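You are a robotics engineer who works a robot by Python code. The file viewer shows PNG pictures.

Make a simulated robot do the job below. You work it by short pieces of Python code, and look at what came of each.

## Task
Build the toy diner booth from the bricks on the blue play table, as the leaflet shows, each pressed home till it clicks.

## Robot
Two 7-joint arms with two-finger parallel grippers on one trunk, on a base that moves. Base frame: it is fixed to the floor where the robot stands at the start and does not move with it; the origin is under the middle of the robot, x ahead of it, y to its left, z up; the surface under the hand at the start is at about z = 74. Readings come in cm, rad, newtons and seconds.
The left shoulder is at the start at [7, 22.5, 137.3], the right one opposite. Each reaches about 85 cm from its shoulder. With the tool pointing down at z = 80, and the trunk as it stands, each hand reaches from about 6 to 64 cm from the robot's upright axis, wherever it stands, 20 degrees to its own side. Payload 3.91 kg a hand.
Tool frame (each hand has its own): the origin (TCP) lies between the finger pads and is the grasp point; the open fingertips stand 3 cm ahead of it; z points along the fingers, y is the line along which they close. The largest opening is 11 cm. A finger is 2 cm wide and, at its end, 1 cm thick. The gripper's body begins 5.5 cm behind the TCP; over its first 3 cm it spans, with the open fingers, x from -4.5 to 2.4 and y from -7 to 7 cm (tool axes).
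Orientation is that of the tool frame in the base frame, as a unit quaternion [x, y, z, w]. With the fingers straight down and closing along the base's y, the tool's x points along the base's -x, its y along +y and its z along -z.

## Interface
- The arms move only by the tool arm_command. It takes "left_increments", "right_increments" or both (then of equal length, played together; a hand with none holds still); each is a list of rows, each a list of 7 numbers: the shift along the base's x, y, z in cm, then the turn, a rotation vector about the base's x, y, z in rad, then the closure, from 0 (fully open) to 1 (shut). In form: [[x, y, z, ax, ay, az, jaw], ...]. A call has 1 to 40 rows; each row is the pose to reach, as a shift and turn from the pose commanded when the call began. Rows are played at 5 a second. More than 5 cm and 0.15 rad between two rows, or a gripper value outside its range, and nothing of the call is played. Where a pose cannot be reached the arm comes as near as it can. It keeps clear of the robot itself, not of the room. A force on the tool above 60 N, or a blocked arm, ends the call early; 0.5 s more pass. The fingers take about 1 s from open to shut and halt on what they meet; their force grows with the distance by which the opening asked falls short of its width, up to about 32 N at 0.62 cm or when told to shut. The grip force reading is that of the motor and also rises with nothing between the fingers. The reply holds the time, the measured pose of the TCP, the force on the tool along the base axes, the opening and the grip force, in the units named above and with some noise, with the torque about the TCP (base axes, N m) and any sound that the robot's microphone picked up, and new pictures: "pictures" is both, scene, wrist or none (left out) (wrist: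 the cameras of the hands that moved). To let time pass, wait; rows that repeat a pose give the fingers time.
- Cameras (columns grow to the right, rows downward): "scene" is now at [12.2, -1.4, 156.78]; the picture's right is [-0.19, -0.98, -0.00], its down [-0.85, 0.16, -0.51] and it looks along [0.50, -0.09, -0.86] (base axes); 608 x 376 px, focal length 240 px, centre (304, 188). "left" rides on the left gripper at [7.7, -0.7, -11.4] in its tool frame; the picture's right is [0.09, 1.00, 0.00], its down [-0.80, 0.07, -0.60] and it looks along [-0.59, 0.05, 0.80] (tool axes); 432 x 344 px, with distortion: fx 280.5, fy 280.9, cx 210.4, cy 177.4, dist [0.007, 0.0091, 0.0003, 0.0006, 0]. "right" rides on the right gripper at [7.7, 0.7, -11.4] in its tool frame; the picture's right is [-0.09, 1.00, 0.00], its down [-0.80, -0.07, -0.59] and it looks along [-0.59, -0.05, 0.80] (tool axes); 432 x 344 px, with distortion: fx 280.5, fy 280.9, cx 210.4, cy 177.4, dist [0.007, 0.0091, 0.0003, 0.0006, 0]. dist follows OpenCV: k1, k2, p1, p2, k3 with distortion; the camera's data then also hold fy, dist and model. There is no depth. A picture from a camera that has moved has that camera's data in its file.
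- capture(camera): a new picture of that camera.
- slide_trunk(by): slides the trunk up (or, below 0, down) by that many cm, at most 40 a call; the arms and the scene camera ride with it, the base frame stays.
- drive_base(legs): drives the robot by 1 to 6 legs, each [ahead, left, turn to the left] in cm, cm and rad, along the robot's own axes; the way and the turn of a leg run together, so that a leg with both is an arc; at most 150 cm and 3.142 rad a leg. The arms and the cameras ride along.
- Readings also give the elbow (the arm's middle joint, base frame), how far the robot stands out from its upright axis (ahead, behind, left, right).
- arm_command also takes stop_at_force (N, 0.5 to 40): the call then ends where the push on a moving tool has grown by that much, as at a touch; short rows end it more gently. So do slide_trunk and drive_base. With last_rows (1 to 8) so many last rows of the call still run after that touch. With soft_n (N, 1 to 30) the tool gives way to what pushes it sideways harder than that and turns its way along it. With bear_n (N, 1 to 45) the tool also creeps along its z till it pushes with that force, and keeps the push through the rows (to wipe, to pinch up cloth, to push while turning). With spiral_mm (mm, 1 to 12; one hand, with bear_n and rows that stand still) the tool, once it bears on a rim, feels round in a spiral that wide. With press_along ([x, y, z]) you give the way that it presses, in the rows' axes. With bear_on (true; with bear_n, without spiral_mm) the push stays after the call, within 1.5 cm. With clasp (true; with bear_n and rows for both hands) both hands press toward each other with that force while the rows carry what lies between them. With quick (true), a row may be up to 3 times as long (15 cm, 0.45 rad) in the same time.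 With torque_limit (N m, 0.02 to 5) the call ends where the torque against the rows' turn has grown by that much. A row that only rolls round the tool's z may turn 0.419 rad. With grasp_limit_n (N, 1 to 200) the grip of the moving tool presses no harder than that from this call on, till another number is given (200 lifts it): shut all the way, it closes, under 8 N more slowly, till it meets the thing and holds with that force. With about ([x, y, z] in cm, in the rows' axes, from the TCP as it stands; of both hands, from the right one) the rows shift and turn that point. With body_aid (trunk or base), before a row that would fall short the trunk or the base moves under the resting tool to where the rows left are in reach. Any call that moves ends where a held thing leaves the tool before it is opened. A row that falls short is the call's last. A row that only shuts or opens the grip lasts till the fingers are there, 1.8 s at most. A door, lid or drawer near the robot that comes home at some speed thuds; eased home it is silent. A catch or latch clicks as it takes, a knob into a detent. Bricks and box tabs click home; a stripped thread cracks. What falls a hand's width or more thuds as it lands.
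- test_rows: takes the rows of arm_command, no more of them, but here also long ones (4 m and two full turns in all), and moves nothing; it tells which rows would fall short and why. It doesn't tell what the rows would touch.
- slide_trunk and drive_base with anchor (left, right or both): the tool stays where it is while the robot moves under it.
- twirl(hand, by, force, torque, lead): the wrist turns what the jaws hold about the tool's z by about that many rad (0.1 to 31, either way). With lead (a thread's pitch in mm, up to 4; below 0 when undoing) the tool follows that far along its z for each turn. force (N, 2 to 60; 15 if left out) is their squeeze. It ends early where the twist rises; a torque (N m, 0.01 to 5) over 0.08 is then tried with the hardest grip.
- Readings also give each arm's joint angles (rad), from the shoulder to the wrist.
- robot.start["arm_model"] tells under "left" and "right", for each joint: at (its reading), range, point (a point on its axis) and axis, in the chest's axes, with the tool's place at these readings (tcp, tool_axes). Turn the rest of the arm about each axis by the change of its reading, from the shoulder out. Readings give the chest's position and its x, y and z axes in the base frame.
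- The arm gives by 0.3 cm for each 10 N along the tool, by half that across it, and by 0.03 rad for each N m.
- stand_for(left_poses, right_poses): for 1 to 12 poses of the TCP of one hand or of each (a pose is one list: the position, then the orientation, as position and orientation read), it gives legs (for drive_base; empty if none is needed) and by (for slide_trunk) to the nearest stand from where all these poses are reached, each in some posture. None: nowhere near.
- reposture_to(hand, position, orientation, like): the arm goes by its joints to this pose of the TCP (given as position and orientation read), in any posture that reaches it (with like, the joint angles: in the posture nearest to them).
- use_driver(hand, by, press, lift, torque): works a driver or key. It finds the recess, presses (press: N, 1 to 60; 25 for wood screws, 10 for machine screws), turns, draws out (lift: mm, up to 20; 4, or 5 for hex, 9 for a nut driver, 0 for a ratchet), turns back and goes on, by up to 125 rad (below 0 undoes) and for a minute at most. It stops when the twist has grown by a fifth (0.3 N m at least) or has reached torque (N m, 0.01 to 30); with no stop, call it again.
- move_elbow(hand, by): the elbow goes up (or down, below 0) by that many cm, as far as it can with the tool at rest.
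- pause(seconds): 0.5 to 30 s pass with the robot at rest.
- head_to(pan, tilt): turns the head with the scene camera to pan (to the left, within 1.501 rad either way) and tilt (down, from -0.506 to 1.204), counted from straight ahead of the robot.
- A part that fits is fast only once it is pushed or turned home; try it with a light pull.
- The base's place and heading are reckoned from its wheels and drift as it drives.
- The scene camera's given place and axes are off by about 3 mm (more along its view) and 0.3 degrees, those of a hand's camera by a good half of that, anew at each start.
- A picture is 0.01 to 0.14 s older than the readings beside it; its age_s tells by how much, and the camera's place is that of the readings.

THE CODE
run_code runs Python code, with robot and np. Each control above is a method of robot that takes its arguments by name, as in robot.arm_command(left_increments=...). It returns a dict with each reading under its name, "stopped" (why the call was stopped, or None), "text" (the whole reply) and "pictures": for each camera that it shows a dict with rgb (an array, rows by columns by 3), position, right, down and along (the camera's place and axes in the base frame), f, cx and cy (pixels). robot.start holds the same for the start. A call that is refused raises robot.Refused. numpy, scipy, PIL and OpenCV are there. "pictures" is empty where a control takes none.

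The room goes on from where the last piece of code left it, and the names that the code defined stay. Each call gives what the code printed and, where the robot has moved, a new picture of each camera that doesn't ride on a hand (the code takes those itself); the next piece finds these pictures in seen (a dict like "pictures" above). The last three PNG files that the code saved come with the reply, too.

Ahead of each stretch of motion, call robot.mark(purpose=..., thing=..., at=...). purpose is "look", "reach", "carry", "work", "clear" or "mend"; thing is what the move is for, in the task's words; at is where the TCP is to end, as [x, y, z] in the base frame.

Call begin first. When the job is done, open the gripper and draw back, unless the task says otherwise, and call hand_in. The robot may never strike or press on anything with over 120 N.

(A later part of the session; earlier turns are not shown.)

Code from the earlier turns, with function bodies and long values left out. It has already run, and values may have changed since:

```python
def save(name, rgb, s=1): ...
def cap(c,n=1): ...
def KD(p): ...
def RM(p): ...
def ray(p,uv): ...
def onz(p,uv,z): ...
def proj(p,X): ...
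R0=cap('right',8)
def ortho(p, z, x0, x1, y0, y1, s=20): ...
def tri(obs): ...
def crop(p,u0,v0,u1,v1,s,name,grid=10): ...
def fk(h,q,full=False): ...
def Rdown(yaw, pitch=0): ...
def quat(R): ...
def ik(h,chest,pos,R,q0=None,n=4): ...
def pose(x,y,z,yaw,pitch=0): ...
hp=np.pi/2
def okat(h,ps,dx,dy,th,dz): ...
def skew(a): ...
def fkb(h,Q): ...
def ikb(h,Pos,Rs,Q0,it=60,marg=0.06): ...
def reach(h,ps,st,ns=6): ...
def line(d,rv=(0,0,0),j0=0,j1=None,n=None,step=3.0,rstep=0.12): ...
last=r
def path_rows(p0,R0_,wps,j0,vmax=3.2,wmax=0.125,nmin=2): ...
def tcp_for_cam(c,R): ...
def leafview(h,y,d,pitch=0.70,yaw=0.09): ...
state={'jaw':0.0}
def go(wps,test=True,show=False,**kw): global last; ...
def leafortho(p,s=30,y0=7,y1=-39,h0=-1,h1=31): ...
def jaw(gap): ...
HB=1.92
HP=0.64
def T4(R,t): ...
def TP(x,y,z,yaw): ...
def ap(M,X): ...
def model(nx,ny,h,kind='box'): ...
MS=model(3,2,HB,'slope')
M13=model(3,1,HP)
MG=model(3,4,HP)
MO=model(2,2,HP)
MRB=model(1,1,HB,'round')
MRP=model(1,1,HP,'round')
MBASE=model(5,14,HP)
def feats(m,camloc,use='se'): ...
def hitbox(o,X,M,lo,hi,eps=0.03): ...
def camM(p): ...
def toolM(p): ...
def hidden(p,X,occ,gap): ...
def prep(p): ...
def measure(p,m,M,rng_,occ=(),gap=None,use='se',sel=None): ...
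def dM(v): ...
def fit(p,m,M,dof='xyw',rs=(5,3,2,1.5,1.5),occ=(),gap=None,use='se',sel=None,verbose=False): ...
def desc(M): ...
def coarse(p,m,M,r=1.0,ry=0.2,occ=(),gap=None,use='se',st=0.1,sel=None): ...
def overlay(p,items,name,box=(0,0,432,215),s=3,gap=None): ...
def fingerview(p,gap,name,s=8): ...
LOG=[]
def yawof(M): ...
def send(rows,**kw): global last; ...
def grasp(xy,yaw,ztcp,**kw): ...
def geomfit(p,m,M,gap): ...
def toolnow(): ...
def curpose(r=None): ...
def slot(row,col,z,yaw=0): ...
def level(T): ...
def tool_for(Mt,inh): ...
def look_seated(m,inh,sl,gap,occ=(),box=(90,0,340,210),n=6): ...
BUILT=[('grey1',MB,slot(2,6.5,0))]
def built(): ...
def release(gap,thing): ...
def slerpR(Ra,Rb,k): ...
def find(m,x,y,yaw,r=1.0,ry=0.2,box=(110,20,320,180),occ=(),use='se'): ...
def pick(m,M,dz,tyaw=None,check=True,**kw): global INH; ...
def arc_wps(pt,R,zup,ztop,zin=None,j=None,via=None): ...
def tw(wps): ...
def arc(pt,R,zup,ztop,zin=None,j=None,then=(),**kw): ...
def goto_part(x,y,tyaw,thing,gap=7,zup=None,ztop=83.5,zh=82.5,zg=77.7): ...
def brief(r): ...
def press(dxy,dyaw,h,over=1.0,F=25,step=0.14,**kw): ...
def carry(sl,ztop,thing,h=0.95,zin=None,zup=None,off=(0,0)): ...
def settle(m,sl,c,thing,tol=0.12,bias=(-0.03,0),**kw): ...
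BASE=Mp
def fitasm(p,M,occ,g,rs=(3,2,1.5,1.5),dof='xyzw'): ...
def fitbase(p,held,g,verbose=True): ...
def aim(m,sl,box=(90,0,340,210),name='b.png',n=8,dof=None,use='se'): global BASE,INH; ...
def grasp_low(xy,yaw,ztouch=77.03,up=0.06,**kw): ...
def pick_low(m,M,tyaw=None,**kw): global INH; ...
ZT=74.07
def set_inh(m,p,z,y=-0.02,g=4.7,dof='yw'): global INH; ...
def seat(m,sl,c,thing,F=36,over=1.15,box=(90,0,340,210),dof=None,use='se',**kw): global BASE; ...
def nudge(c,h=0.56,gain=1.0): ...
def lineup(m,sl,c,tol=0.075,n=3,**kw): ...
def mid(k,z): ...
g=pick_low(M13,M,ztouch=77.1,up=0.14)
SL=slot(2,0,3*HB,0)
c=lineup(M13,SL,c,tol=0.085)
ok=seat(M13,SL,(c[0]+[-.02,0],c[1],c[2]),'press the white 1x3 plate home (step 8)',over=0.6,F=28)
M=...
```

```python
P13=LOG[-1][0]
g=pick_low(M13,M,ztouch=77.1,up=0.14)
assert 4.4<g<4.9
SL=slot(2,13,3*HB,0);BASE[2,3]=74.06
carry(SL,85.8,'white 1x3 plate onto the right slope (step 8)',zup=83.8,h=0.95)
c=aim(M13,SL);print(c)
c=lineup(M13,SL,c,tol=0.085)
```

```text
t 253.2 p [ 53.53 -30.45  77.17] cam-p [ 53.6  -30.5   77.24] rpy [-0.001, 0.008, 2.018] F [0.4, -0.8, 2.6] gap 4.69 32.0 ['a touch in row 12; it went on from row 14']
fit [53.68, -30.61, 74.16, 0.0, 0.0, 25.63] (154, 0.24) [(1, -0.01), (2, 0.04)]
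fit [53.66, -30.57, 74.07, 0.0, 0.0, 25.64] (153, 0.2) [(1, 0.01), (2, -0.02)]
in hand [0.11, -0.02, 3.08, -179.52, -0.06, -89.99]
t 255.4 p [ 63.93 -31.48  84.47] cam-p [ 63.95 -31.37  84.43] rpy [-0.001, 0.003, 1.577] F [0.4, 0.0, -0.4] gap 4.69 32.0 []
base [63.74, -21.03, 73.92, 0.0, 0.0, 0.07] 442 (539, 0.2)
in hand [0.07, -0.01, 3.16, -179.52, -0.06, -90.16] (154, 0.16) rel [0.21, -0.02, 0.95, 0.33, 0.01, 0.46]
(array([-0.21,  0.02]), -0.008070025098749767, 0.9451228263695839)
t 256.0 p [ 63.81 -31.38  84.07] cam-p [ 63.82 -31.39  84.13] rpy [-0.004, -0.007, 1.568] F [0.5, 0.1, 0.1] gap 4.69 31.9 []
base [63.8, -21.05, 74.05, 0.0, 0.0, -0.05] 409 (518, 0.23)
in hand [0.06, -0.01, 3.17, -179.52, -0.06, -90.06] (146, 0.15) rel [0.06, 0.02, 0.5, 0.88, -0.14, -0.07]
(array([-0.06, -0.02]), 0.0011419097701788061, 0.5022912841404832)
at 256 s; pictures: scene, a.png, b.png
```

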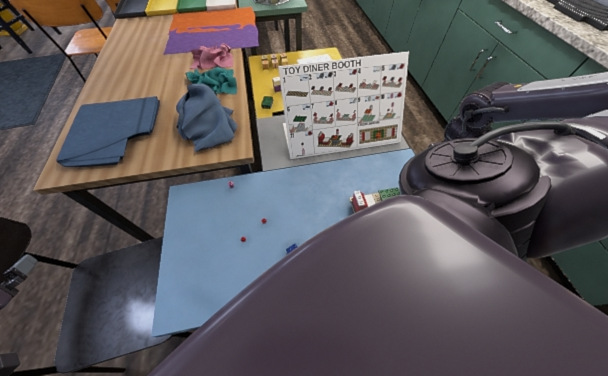

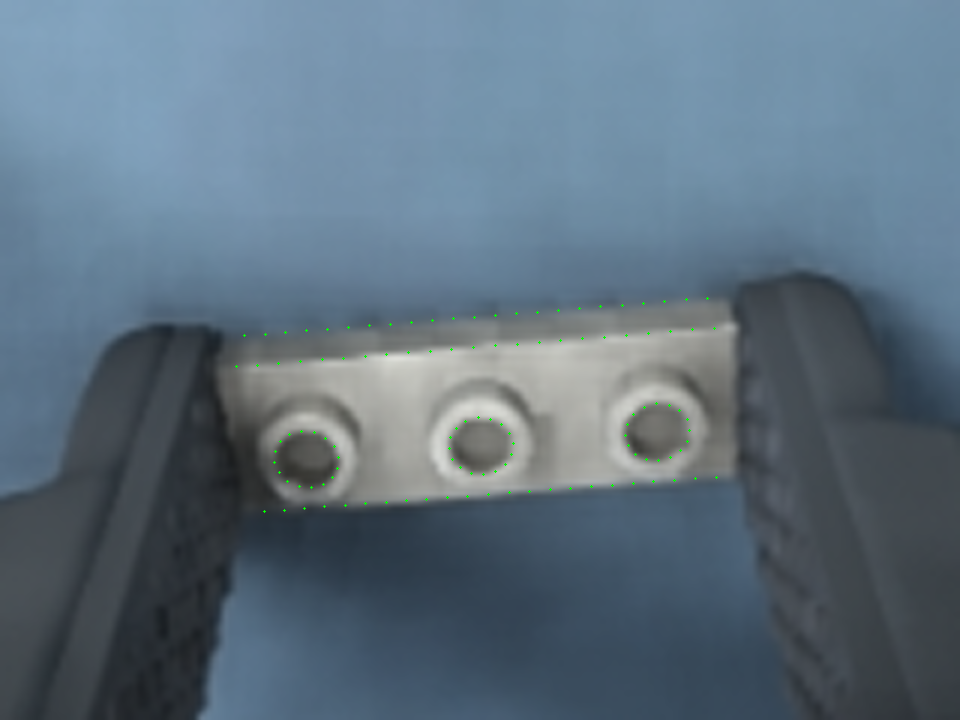

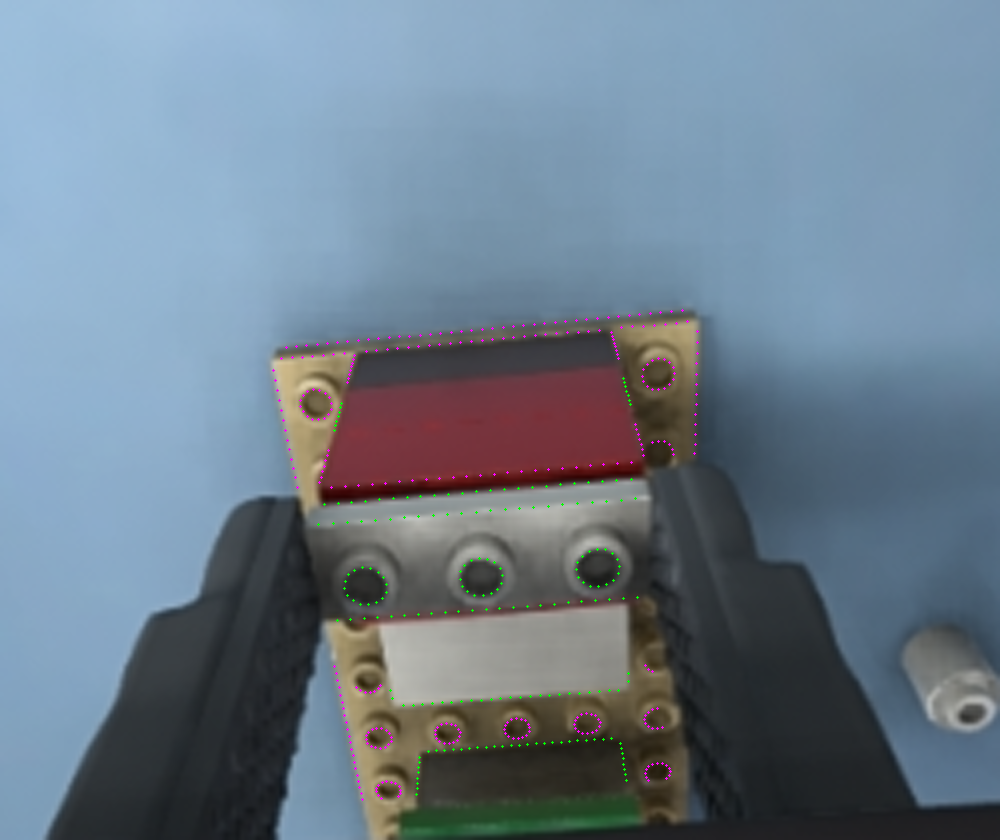

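```python
ok=seat(M13,SL,(c[0]+[-.01,0.02],c[1],c[2]),'press the white 1x3 plate home (step 8)',over=0.6,F=28)
if ok:
    BUILT.append(('capR',M13,SL))
    Ml=fit(R0,MO,coarse(R0,MO,TP(43.3,-31.3,74.07,np.radians(8)),ry=.3,use='e'),'xyw',verbose=True)
    Mw=fit(aim.p,MRB,coarse(aim.p,MRB,TP(53.9,-24,74.07,0),r=.8,ry=0),'xy',verbose=True)
    overlay(aim.p,[(MRB,Mw)],'b.png',(300,145,350,195),10)
    release(6.2,'white 1x3 plate, clicked home')
    goto_part(Ml[0,3]+.95,Ml[1,3]+.2,yawof(Ml)+hp,'orange 2x2 plate (step 9)',gap=4.6,zup=85.5,ztop=85.8,zh=79.3,zg=77.8)
    M=find(MO,Ml[0,3]+.95,Ml[1,3]+.2,yawof(Ml),r=.7,ry=.1)
```

```text
t 258.6 p [ 63.47 -31.34  83.99] cam-p [ 63.67 -31.38  83.94] rpy [-0.008, -0.005, 1.567] F [-0.2, 0.7, 9.4] gap 4.69 31.4 []
base [63.77, -21.07, 74.08, 0.0, 0.0, -0.02] 416 (506, 0.19)
no click in hand [0.06, -0.02, 3.12, -179.52, -0.06, -89.98] rel [-0.06, 0.05, 0.34, 0.76, -0.4, -0.2]
at 259 s; pictures: scene, c.png
```

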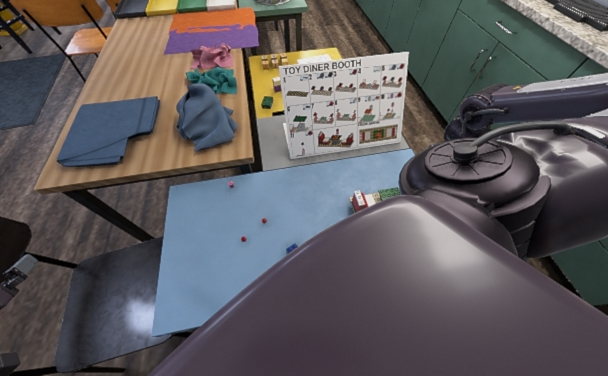

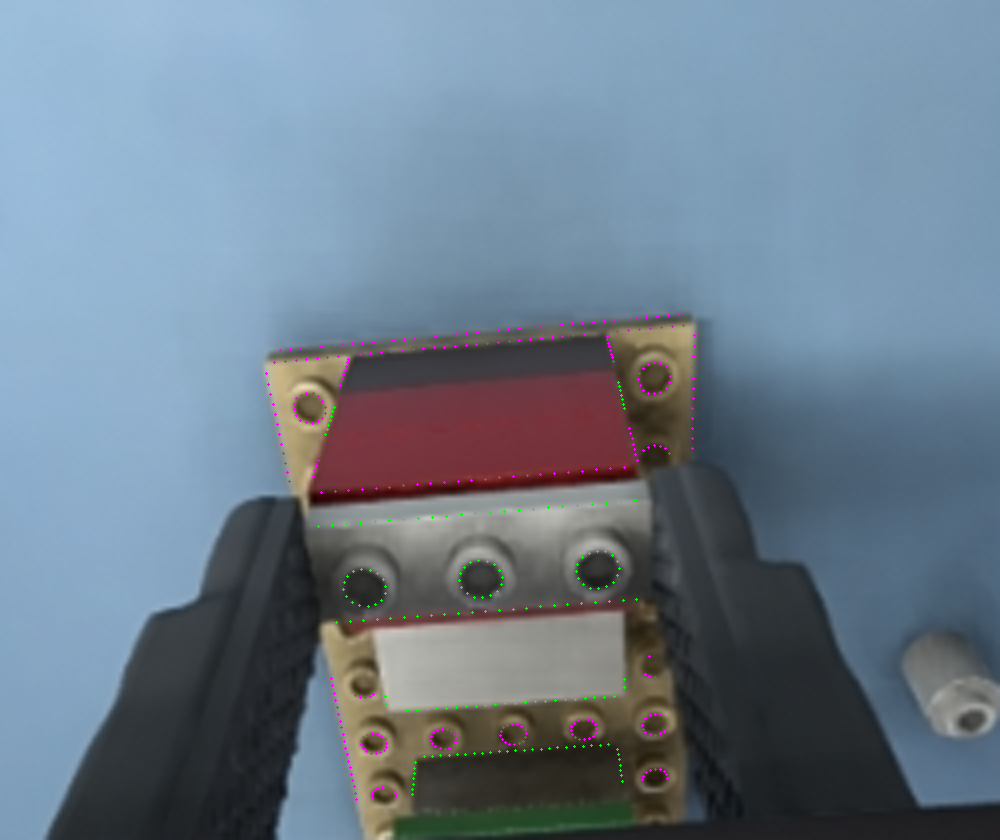

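```python
robot.mark(purpose='mend',thing='line the white 1x3 plate up with the studs again',at=(curpose()[0]+[.08,-.03,.1]).tolist())
send([[0,0,0.35,0,0,0,1],[0.07,-0.03,0.48,0.005,0.003,0.002,1],[0.07,-0.03,0.48,0.005,0.003,0.002,1]])
c=aim(M13,SL);print(c)
crop(aim.p,155,105,265,165,10,'c.png',0)
```

```text
t 259.3 p [ 63.52 -31.36  84.  ] cam-p [ 63.68 -31.34  83.86] rpy [-0.001, -0.006, 1.57] F [0.0, -0.1, 1.7] gap 4.69 31.9 []
base [63.7, -21.02, 73.98, 0.0, 0.0, 0.06] 395 (505, 0.2)
in hand [0.06, -0.02, 3.13, -179.52, -0.06, -89.97] (149, 0.17) rel [-0.01, 0.03, 0.35, 0.83, 0.0, -0.17]
(array([ 0.01, -0.03]), 0.002880995005696718, 0.3532015349438211)
at 259 s; pictures: scene, b.png, c.png
```

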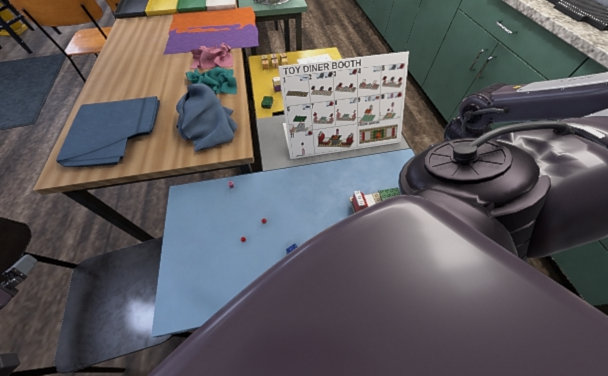

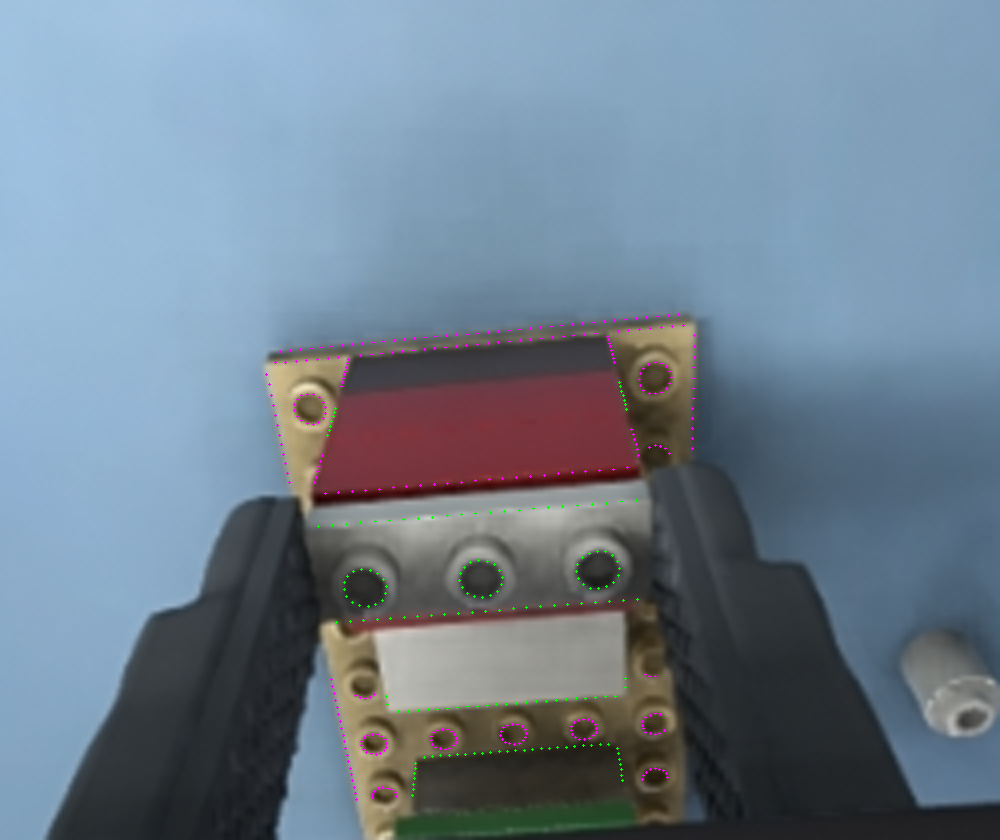

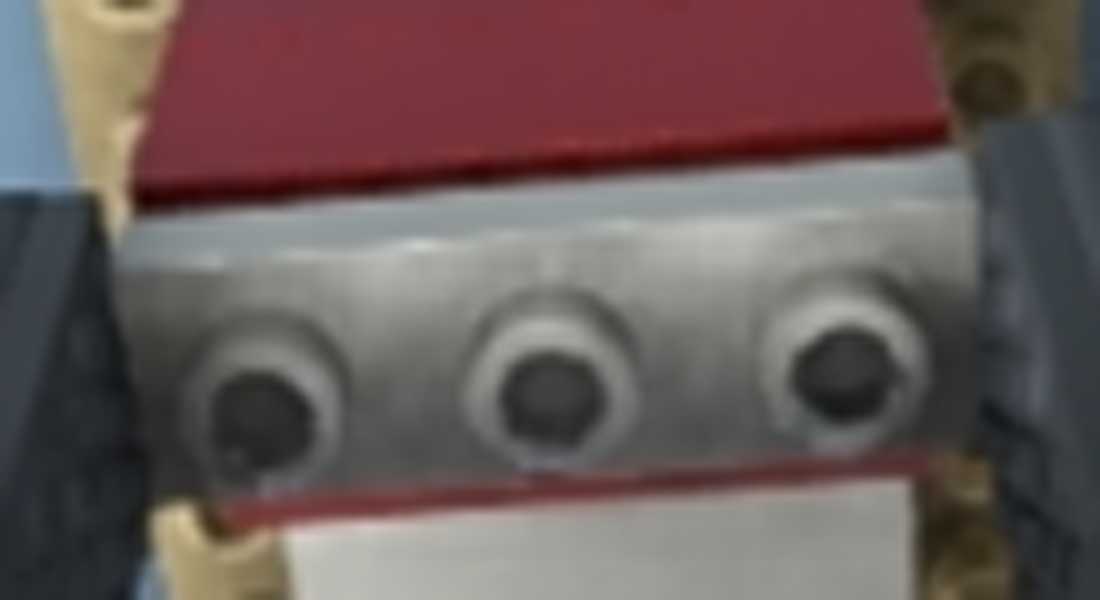

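```python
ok=seat(M13,SL,(c[0]+[.01,0.01],c[1],c[2]),'press the white 1x3 plate home (step 8)',over=1.0,F=30)
if ok:
    BUILT.append(('capR',M13,SL))
    Ml=fit(R0,MO,coarse(R0,MO,TP(43.3,-31.3,74.07,np.radians(8)),ry=.3,use='e'),'xyw',verbose=True)
    Mw=fit(aim.p,MRB,coarse(aim.p,MRB,TP(53.9,-24,74.07,0),r=.8,ry=0),'xy',verbose=True)
    overlay(aim.p,[(MRB,Mw)],'b.png',(300,145,350,195),10)
    release(6.2,'white 1x3 plate, clicked home')
    goto_part(Ml[0,3]+.95,Ml[1,3]+.2,yawof(Ml)+hp,'orange 2x2 plate (step 9)',gap=4.6,zup=85.5,ztop=85.8,zh=79.3,zg=77.8)
    M=find(MO,Ml[0,3]+.95,Ml[1,3]+.2,yawof(Ml),r=.7,ry=.1)
```

```text
t 262.6 p [ 63.61 -31.28  83.75] cam-p [ 63.78 -31.38  83.78] rpy [0.002, -0.007, 1.569] F [-0.5, 0.2, -1.1] gap 4.69 32.0 ['heard: click']
base [63.71, -20.96, 74.26, 0.0, 0.0, -0.13] 363 (450, 0.21)
CLICK in hand [0.06, -0.02, 3.12, -179.52, -0.06, -90.12] rel [0.06, 0.02, 0.01, 0.92, 0.23, 0.07]
fit [43.81, -31.6, 74.07, 0.0, 0.0, 7.83] (157, 0.22) [(1, -0.07), (2, 0.15)]
fit [54.1, -24.05, 74.07, 0.0, 0.0, 0.0] (56, 0.27) [(1, 0.12), (2, -0.31), (3, 0.24)]
t 263.5 p [ 63.64 -31.39  83.78] cam-p [ 63.7  -31.24  83.77] rpy [0.002, -0.008, 1.578] F [-0.4, 1.1, -0.2] gap 6.21 0.1 []
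t 266.1 p [ 44.68 -31.49  79.01] cam-p [ 44.85 -31.5   79.23] rpy [0.001, 0.0, 1.702] F [0.5, 0.0, 0.2] gap 4.62 0.1 []
[0.747, 2.225, -2.356, 2.073, -0.068, -0.04, 0.035]
fit [44.77, -31.43, 74.07, 0.0, 0.0, 8.57] (192, 0.16) [(1, -0.02), (2, 0.03)]
fit [44.77, -31.47, 74.13, 0.0, 0.0, 8.56] (192, 0.14) [(1, 0.02), (2, 0.06)]
at 266 s; pictures: scene, b.png, a.png
```

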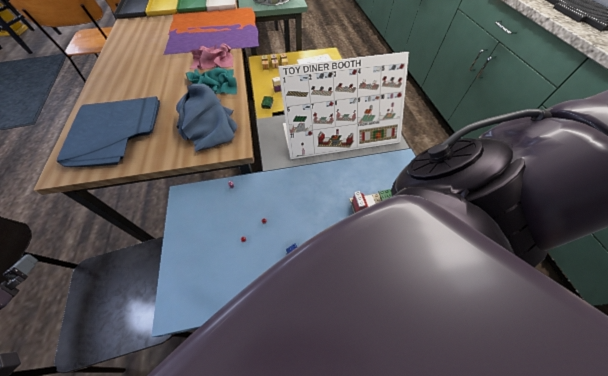

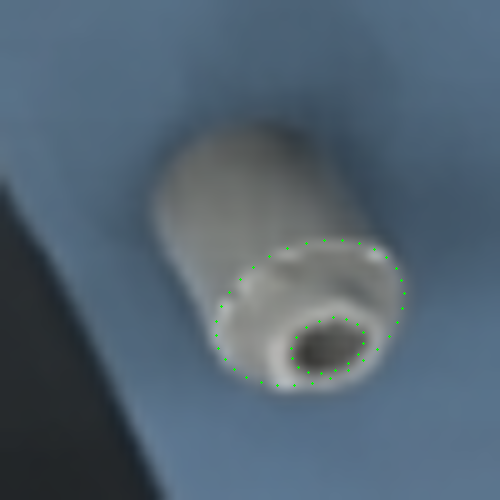

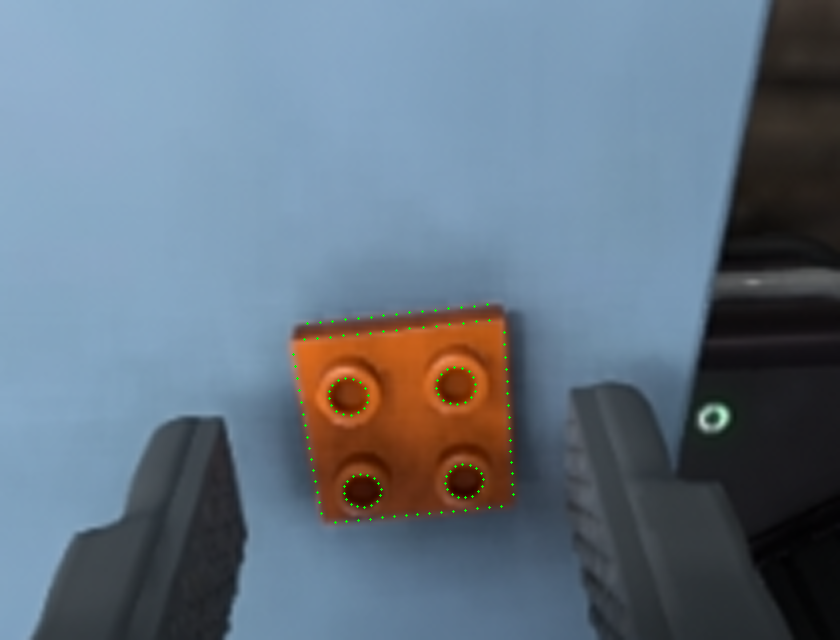

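```python
p0,Rc=curpose();R=Rdown(yawof(M)+hp)
go([((44.77,-31.47,p0[2]-1.30),R,jaw(3.9))],vmax=0.5)
p=cap('right',8);T=toolM(p)
Mo=fit(p,MO,TP(44.77,-31.47,T[2,3]-3.8,yawof(M)),'xyzw',rs=(4,3,2,1.5,1.5),gap=3.9,verbose=True)
print(desc(np.linalg.inv(T)@Mo));overlay(p,[(MO,Mo)],'a.png',(130,70,290,190),6,gap=3.9)
```

```text
t 267.5 p [ 44.63 -31.51  77.84] cam-p [ 44.71 -31.47  77.87] rpy [0.003, -0.003, 1.715] F [0.7, -0.3, -0.2] gap 3.92 0.1 []
fit [44.74, -31.49, 74.06, 0.0, 0.0, 8.48] (194, 0.15) [(1, -0.03), (2, 0.07)]
[0.04, -0.05, 3.82, 179.82, 0.19, -90.23]
at 267 s; pictures: scene, a.png
```

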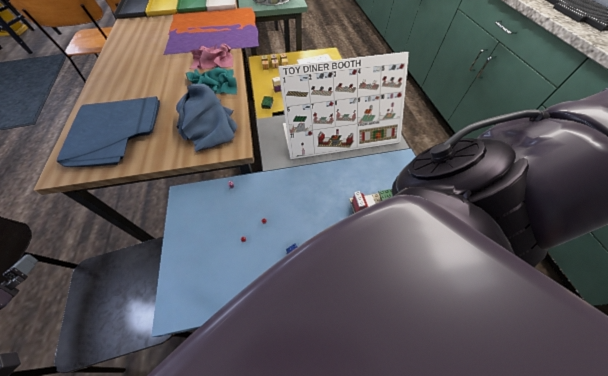

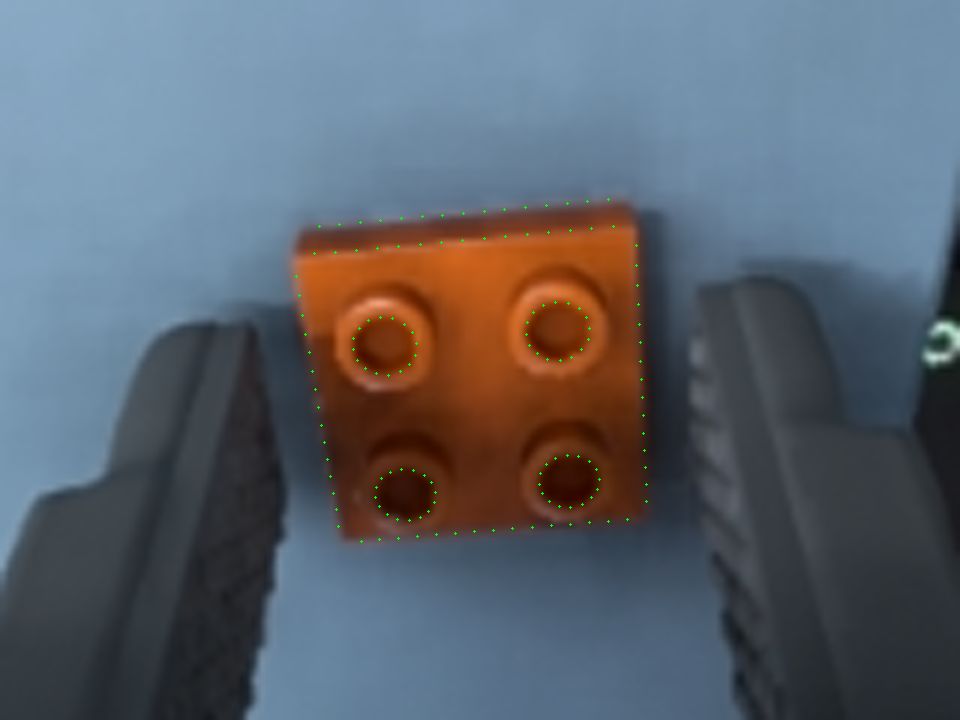

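```python
send([[0,0,-0.03,0,0,0.003,state['jaw']],[0,0,-0.03,0,0,0.003,1.0]],grasp_limit_n=20)
p=cap('right',8);T=toolM(p);g=last['right_finger_gap']
Mo=fit(p,MO,Mo,'xyzw',rs=(4,3,2,1.5,1.5),gap=g,verbose=True)
INH=np.linalg.inv(T)@Mo;print(desc(INH));overlay(p,[(MO,Mo)],'a.png',(130,70,290,190),6,gap=g)
```

```text
t 269.0 p [ 44.62 -31.53  77.85] cam-p [ 44.66 -31.41  77.95] rpy [0.0, -0.001, 1.726] F [0.0, -0.1, -0.2] gap 2.47 18.7 []
fit [44.68, -31.41, 74.1, 0.0, 0.0, 8.85] (147, 0.22) [(1, -0.04), (2, -0.04)]
[0.01, -0.02, 3.85, 179.94, 0.01, -89.96]
at 269 s; pictures: scene, a.png
```

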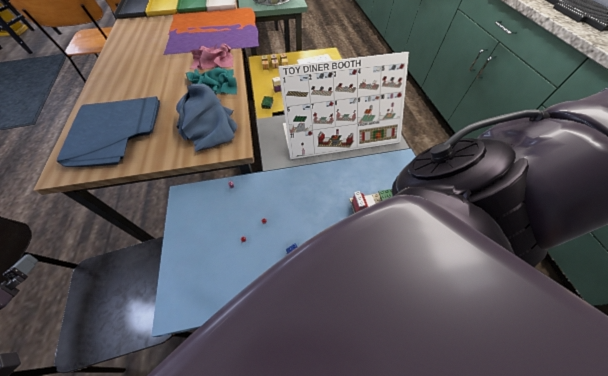

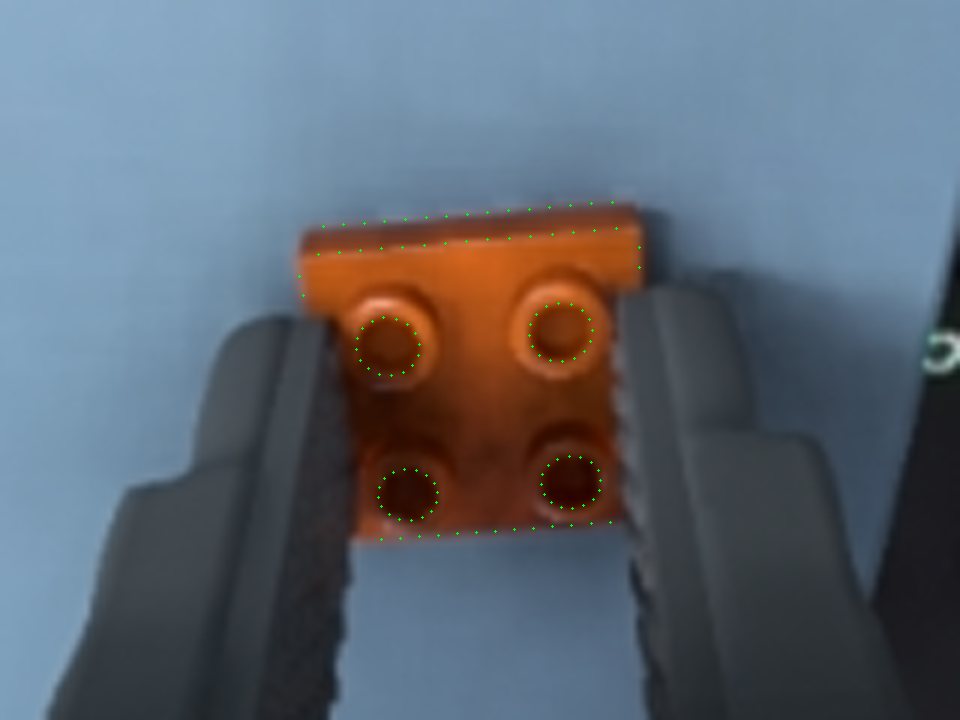

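```python
SL=slot(1.5,6.5,2*HB+HP,0);BASE[2,3]=74.06
carry(SL,85.2,'orange 2x2 plate onto the green table top (step 9)',zup=81.0,h=0.95)
c=aim(MO,SL);print(c)
c=lineup(MO,SL,c,tol=0.07)
```

```text
t 271.5 p [ 62.97 -20.99  83.72] cam-p [ 62.97 -21.03  83.86] rpy [-0.005, -0.001, 1.572] F [1.1, 0.3, -0.1] gap 2.47 18.4 []
base [63.57, -21.08, 74.05, 0.0, 0.0, 0.38] 546 (658, 0.17)
in hand [0.03, -0.02, 3.81, 179.94, 0.01, -90.03] (152, 0.24) rel [0.24, 0.03, 0.88, 0.02, -0.33, -0.26]
(array([-0.24, -0.03]), 0.004607018144651587, 0.884592290792952)
t 272.1 p [ 62.73 -21.04  83.47] cam-p [ 62.63 -21.08  83.56] rpy [-0.005, 0.0, 1.573] F [-0.1, 0.8, -0.4] gap 2.47 18.5 []
base [63.47, -21.07, 74.03, 0.0, 0.0, 0.42] 551 (679, 0.19)
in hand [0.03, -0.02, 3.81, 179.94, 0.01, -90.01] (151, 0.23) rel [-0.01, -0.03, 0.6, -0.06, -0.33, -0.32]
(array([0.01, 0.03]), 0.005499778813206291, 0.6044510159092056)
at 272 s; pictures: scene, b.png
```

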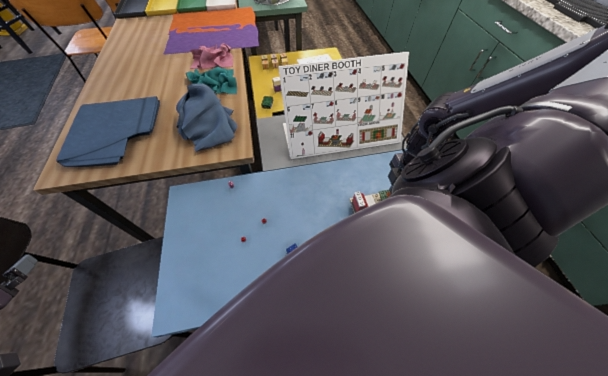

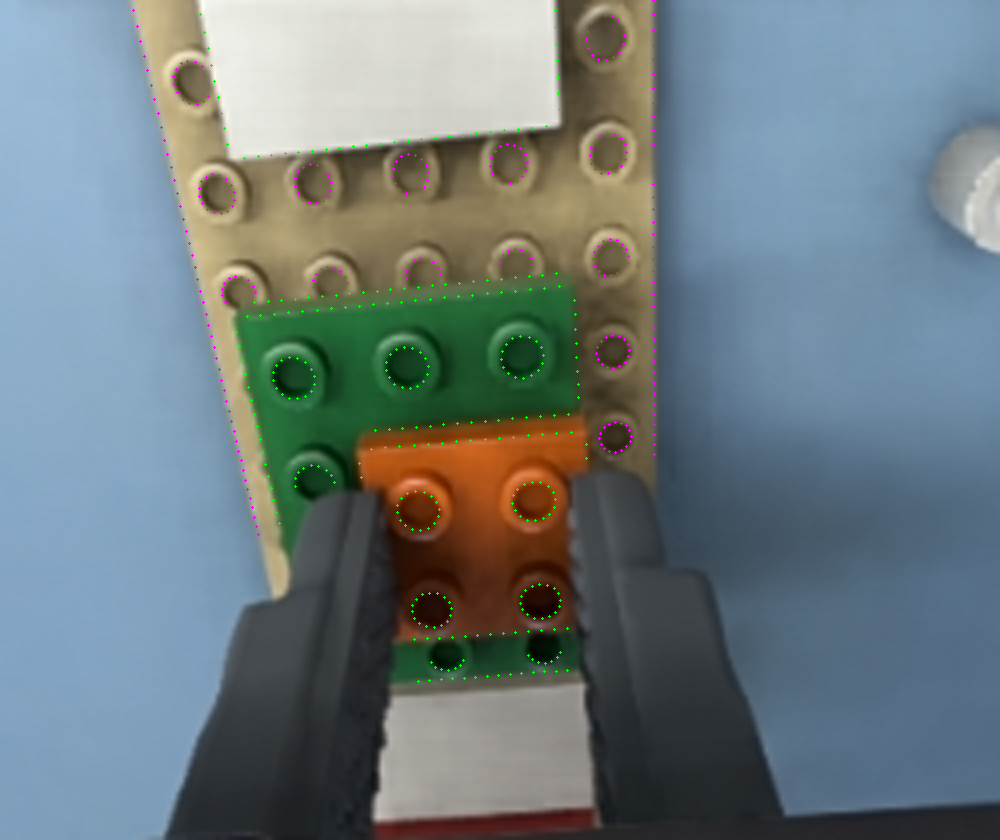

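```python
ok=seat(MO,SL,(c[0]+[-.02,0.02],c[1],c[2]),'press the orange 2x2 plate home (step 9)',over=1.15,F=32)
if ok:
    BUILT.append(('orange',MO,SL))
    release(3.5,'orange 2x2 plate, clicked home')
    goto_part(54.1,-24.05,hp,'white round brick (step 9)',gap=3.5,zup=84.3,ztop=84.7,zh=80.7,zg=78.3)
    M=find(MRB,54.1,-24.05,0,r=.6,ry=0,box=(150,70,280,170))
```

```text
t 275.4 p [ 62.68 -21.11  83.07] cam-p [ 62.65 -21.    83.09] rpy [-0.003, 0.004, 1.577] F [0.7, -0.3, -0.1] gap 2.47 19.1 ['stopped in row 14 (right hand): the force on the tool changed by as much as was asked; the']
base [63.46, -21.0, 74.07, 0.0, 0.0, 0.3] 543 (682, 0.2)
no click in hand [0.05, -0.02, 3.54, 179.94, 0.01, -90.24] rel [0.01, -0.05, 0.36, -0.31, -0.21, 0.28]
at 275 s; pictures: scene, c.png
```

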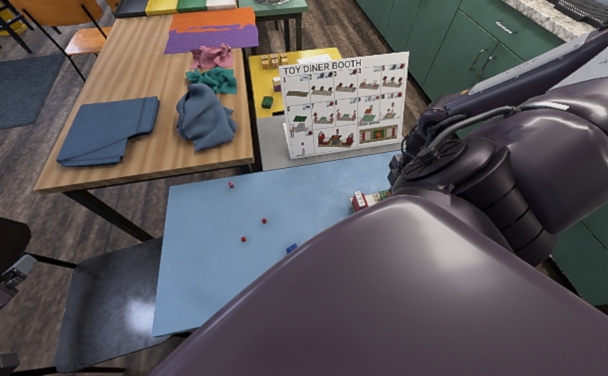

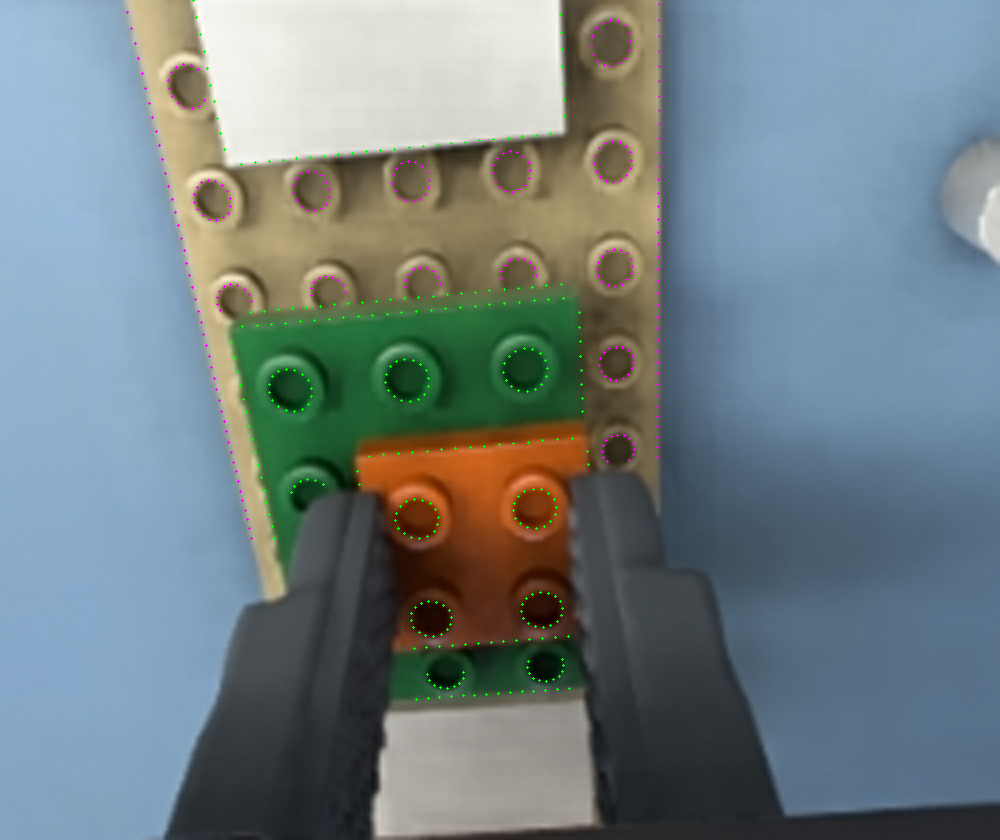

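```python
p=cap('right',16);T=toolM(p)
Mo=fit(p,MO,seat.Mh,'xyzw',rs=(2,1.5,1.5),gap=2.47,verbose=True)
Mo6=fit(p,MO,Mo,'xyzuvw',rs=(1.5,1.5),gap=2.47,verbose=True)
Sg=[s for n,m,s in BUILT if n=='green'][0]
Mg_=fit(p,MG,BASE@Sg,'xyzw',rs=(2,1.5,1.5),gap=2.47,occ=[(MO,Mo)],verbose=True)
Mg6=fit(p,MG,Mg_,'xyzuvw',rs=(1.5,1.5),gap=2.47,occ=[(MO,Mo)],verbose=True)
print('green vs base',desc(np.linalg.inv(BASE@Sg)@Mg_))
for a,b in ((Mo,Mg_),(Mo6,Mg6)): print(desc(np.linalg.inv(b@np.linalg.inv(Sg)@SL)@a))
crop(p,140,65,260,180,9,'c.png',0);print(last['text'])
```

```text
fit [62.67, -21.06, 79.55, -0.31, -0.21, 0.58] (149, 0.23) [(1, -0.11), (2, -0.06)]
fit [62.67, -21.0, 79.5, 1.71, -0.1, 0.66] (151, 0.12) [(1, -0.03), (2, -0.09)]
fit [63.48, -21.0, 78.52, 0.0, 0.0, 0.33] (213, 0.24) [(1, -0.08), (2, -0.04)]
fit [63.48, -20.97, 78.49, 0.67, 0.08, 0.43] (216, 0.19) [(1, -0.07), (2, -0.08)]
green vs base [0.01, 0.01, -0.03, 0.0, 0.0, 0.03]
[-0.01, -0.06, 0.4, -0.31, -0.21, 0.26]
[-0.01, -0.01, 0.37, 1.04, -0.18, 0.23]
clock: 275.4
left_position: [49.3, 63.92, 98.32]
left_orientation: [-0.268, 0.86, 0.129, 0.416]
left_wrist_force: [0.6, -0.9, 0.6]
left_ft_torque: [-0.01, -0.02, 0.0]
left_finger_gap: 10.99
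left_grip_force: 0.0
left_joint angles: [0.021, -0.021, 0.311, 2.15, -0.705, -1.211, 0.456]
left_elbow: [15.46, 34.75, 92.34]
right_position: [62.68, -21.11, 83.07]
right_orientation: [0.709, -0.705, 0.003, 0.0]
right_wrist_force: [0.7, -0.3, -0.1]
right_ft_torque: [0.02, -0.01, -0.03]
right_finger_gap: 2.47
right_grip_force: 19.1
right_joint angles: [0.565, 2.07, -1.531, 2.122, -0.599, -0.038, 0.648]
right_elbow: [48.95, -29.96, 133.39]
right joints allow a turn about the tool's z of: [2.443, -3.84]
trunk travel left (down, up): [-72.1, 21.9]
robot x, y, heading: [20.17, 11.0, 0.6]
stands out: [57.1, 26.5, 35.6, 58.8]
chest position: [20.59, 10.8, 122.57]
chest axes: [[0.8211, 0.5707, -0.0019], [-0.5707, 0.8211, 0.0013], [0.0023, 0.0, 1.0]]
head pan, tilt: [-0.799, 0.998]
stopped in row 14 (right hand): the force on the tool changed by as much as was asked; the commanded pose now lies on the row's line, as far along as the tool got
at 275 s; pictures: c.png
```

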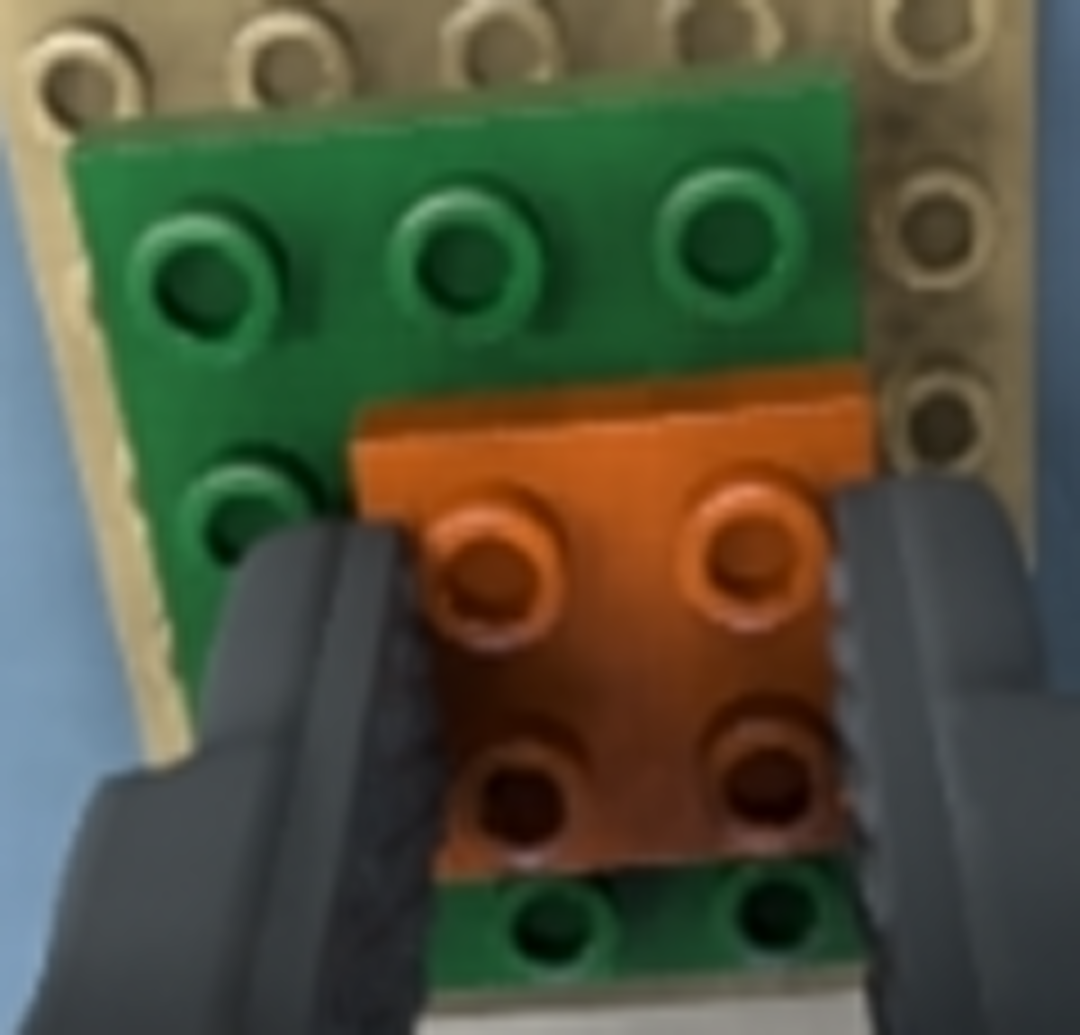

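```python
INH=np.linalg.inv(T)@Mo
robot.mark(purpose='work',thing='press the orange 2x2 plate home (step 9)',at=(curpose()[0]+[0,.05,-.36]).tolist())
r=send([[-0.01,0.03,0,0,0,-0.002,1.]]+[[-0.02,0.07,0,0,0,-0.004,1.]]*7,bear_n=34)
print(r['right_ft_torque'])
c=aim(MO,SL);print(c)
```

```text
t 277.2 p [ 62.59 -21.02  82.72] cam-p [ 62.64 -21.02  82.79] rpy [-0.006, 0.008, 1.576] F [0.1, -4.2, 32.8] gap 2.47 18.7 ['heard: click']
[0.0, 0.11, -0.01]
base [63.47, -21.05, 74.08, 0.0, 0.0, 0.3] 543 (685, 0.21)
in hand [0.04, -0.02, 3.55, 179.94, 0.01, -89.91] (150, 0.22) rel [0.02, -0.04, 0.04, -0.53, -0.33, -0.08]
(array([-0.02,  0.04]), 0.00145327643933868, 0.04456776683763053)
at 277 s; pictures: scene, b.png
```

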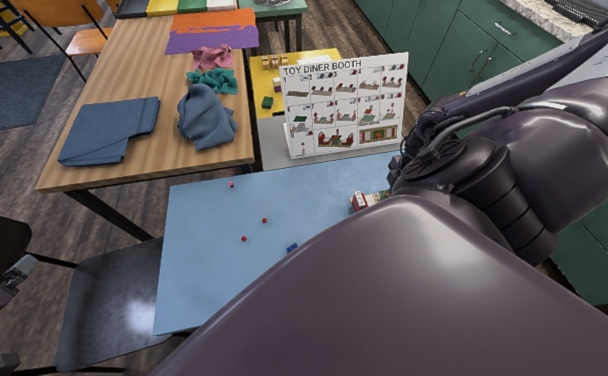

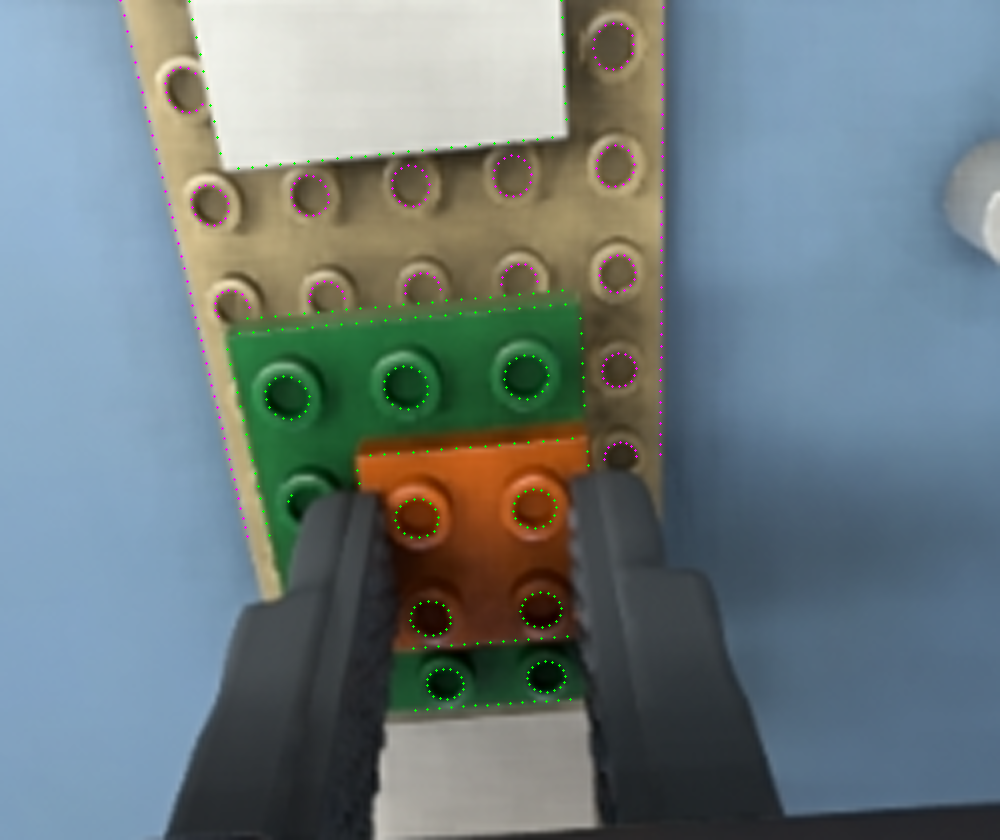

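```python
BUILT.append(('orange',MO,SL))
r=robot.pause(seconds=0.5);fz=r['right_wrist_force'][2];print(r['right_wrist_force'],r['right_position'])
robot.mark(purpose='clear',thing='orange 2x2 plate, clicked home',at=curpose()[0].tolist())
up=max(0,fz-3)*0.03
rows=([[0,0,up,0,0,0,1.]] if up>0.05 else [])+[[0,0,up,0,0,0,jaw(3.5)]]
r=send(rows,grasp_limit_n=200)
goto_part(54.1,-24.05,hp,'white round brick (step 9)',gap=3.5,zup=84.5,ztop=84.9,zh=80.9,zg=78.3)
M=find(MRB,54.1,-24.05,0,r=.6,ry=0,box=(150,70,280,170))
```

```text
[-0.1, -3.9, 32.4] [62.59, -21.01, 82.72]
t 278.8 p [ 62.56 -20.79  82.6 ] cam-p [ 62.64 -20.84  82.66] rpy [-0.002, 0.004, 1.578] F [-0.9, 0.2, 3.7] gap 3.46 0.1 []
t 280.7 p [ 54.14 -24.13  80.8 ] cam-p [ 54.11 -24.15  80.88] rpy [0.006, -0.004, 1.567] F [-0.6, -0.6, -0.1] gap 3.47 0.0 []
[0.527, 2.131, -1.847, 2.189, -0.291, -0.108, 0.494]
fit [54.09, -23.92, 74.07, 0.0, 0.0, 0.0] (55, 0.29) [(1, 0.06), (2, -0.15), (3, 0.27)]
fit [54.08, -24.07, 74.38, 0.0, 0.0, 0.0] (54, 0.19) [(1, 0.13), (2, -0.01), (3, 0.07)]
at 281 s; pictures: scene, a.png
```

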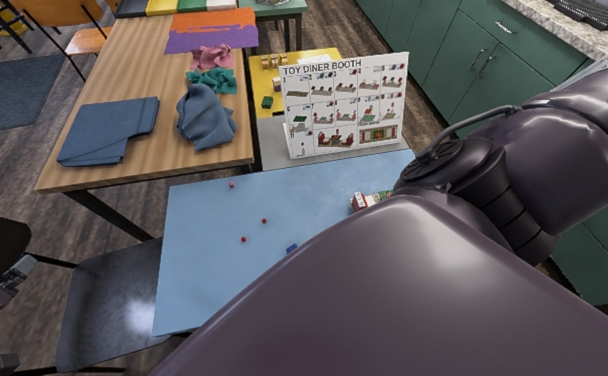

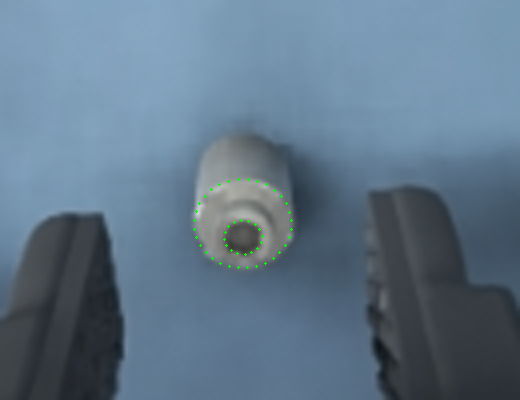

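```python
for m in (MRB,MRP): m['a']=m['b']=0.78
PW=LOG[-1][0]
r=grasp((54.09,-23.95),hp,78.34)
p=cap('right',12);T=toolM(p);g=r['right_finger_gap']
Mb2=fitbase(p,[],g)
Mh=fit(p,MRB,TP(T[0,3],T[1,3],ZT,0),'xy',rs=(4,3,2,1.5,1.5),gap=g,verbose=True)
fit(p,MRB,Mh,'xyz',rs=(1.5,1.5),gap=g,verbose=True)
INH=np.linalg.inv(T)@Mh;print(desc(INH));pick.p=p
overlay(p,[(MRB,Mh),(MBASE,Mb2)]+[(m,Mb2@s) for n,m,s in BUILT],'a.png',(0,0,300,210),4,gap=g)
```

```text
t 282.5 p [ 53.97 -24.02  78.13] cam-p [ 53.96 -24.08  78.2 ] rpy [-0.004, 0.003, 1.566] F [-0.1, -0.1, -0.2] gap 1.43 31.8 []
base [63.3, -21.06, 74.01, 0.0, 0.0, 0.27] 551 (687, 0.2)
fit [53.99, -24.01, 74.07, 0.0, 0.0, 0.0] (40, 0.3) [(1, 0.02), (2, -0.06), (3, 0.02)]
fit [53.99, -23.99, 74.04, 0.0, 0.0, 0.0] (40, 0.3) [(1, 0.02), (2, -0.1), (3, 0.04)]
[-0.09, -0.01, 4.13, -179.8, -0.25, -90.27]
at 283 s; pictures: scene, a.png
```

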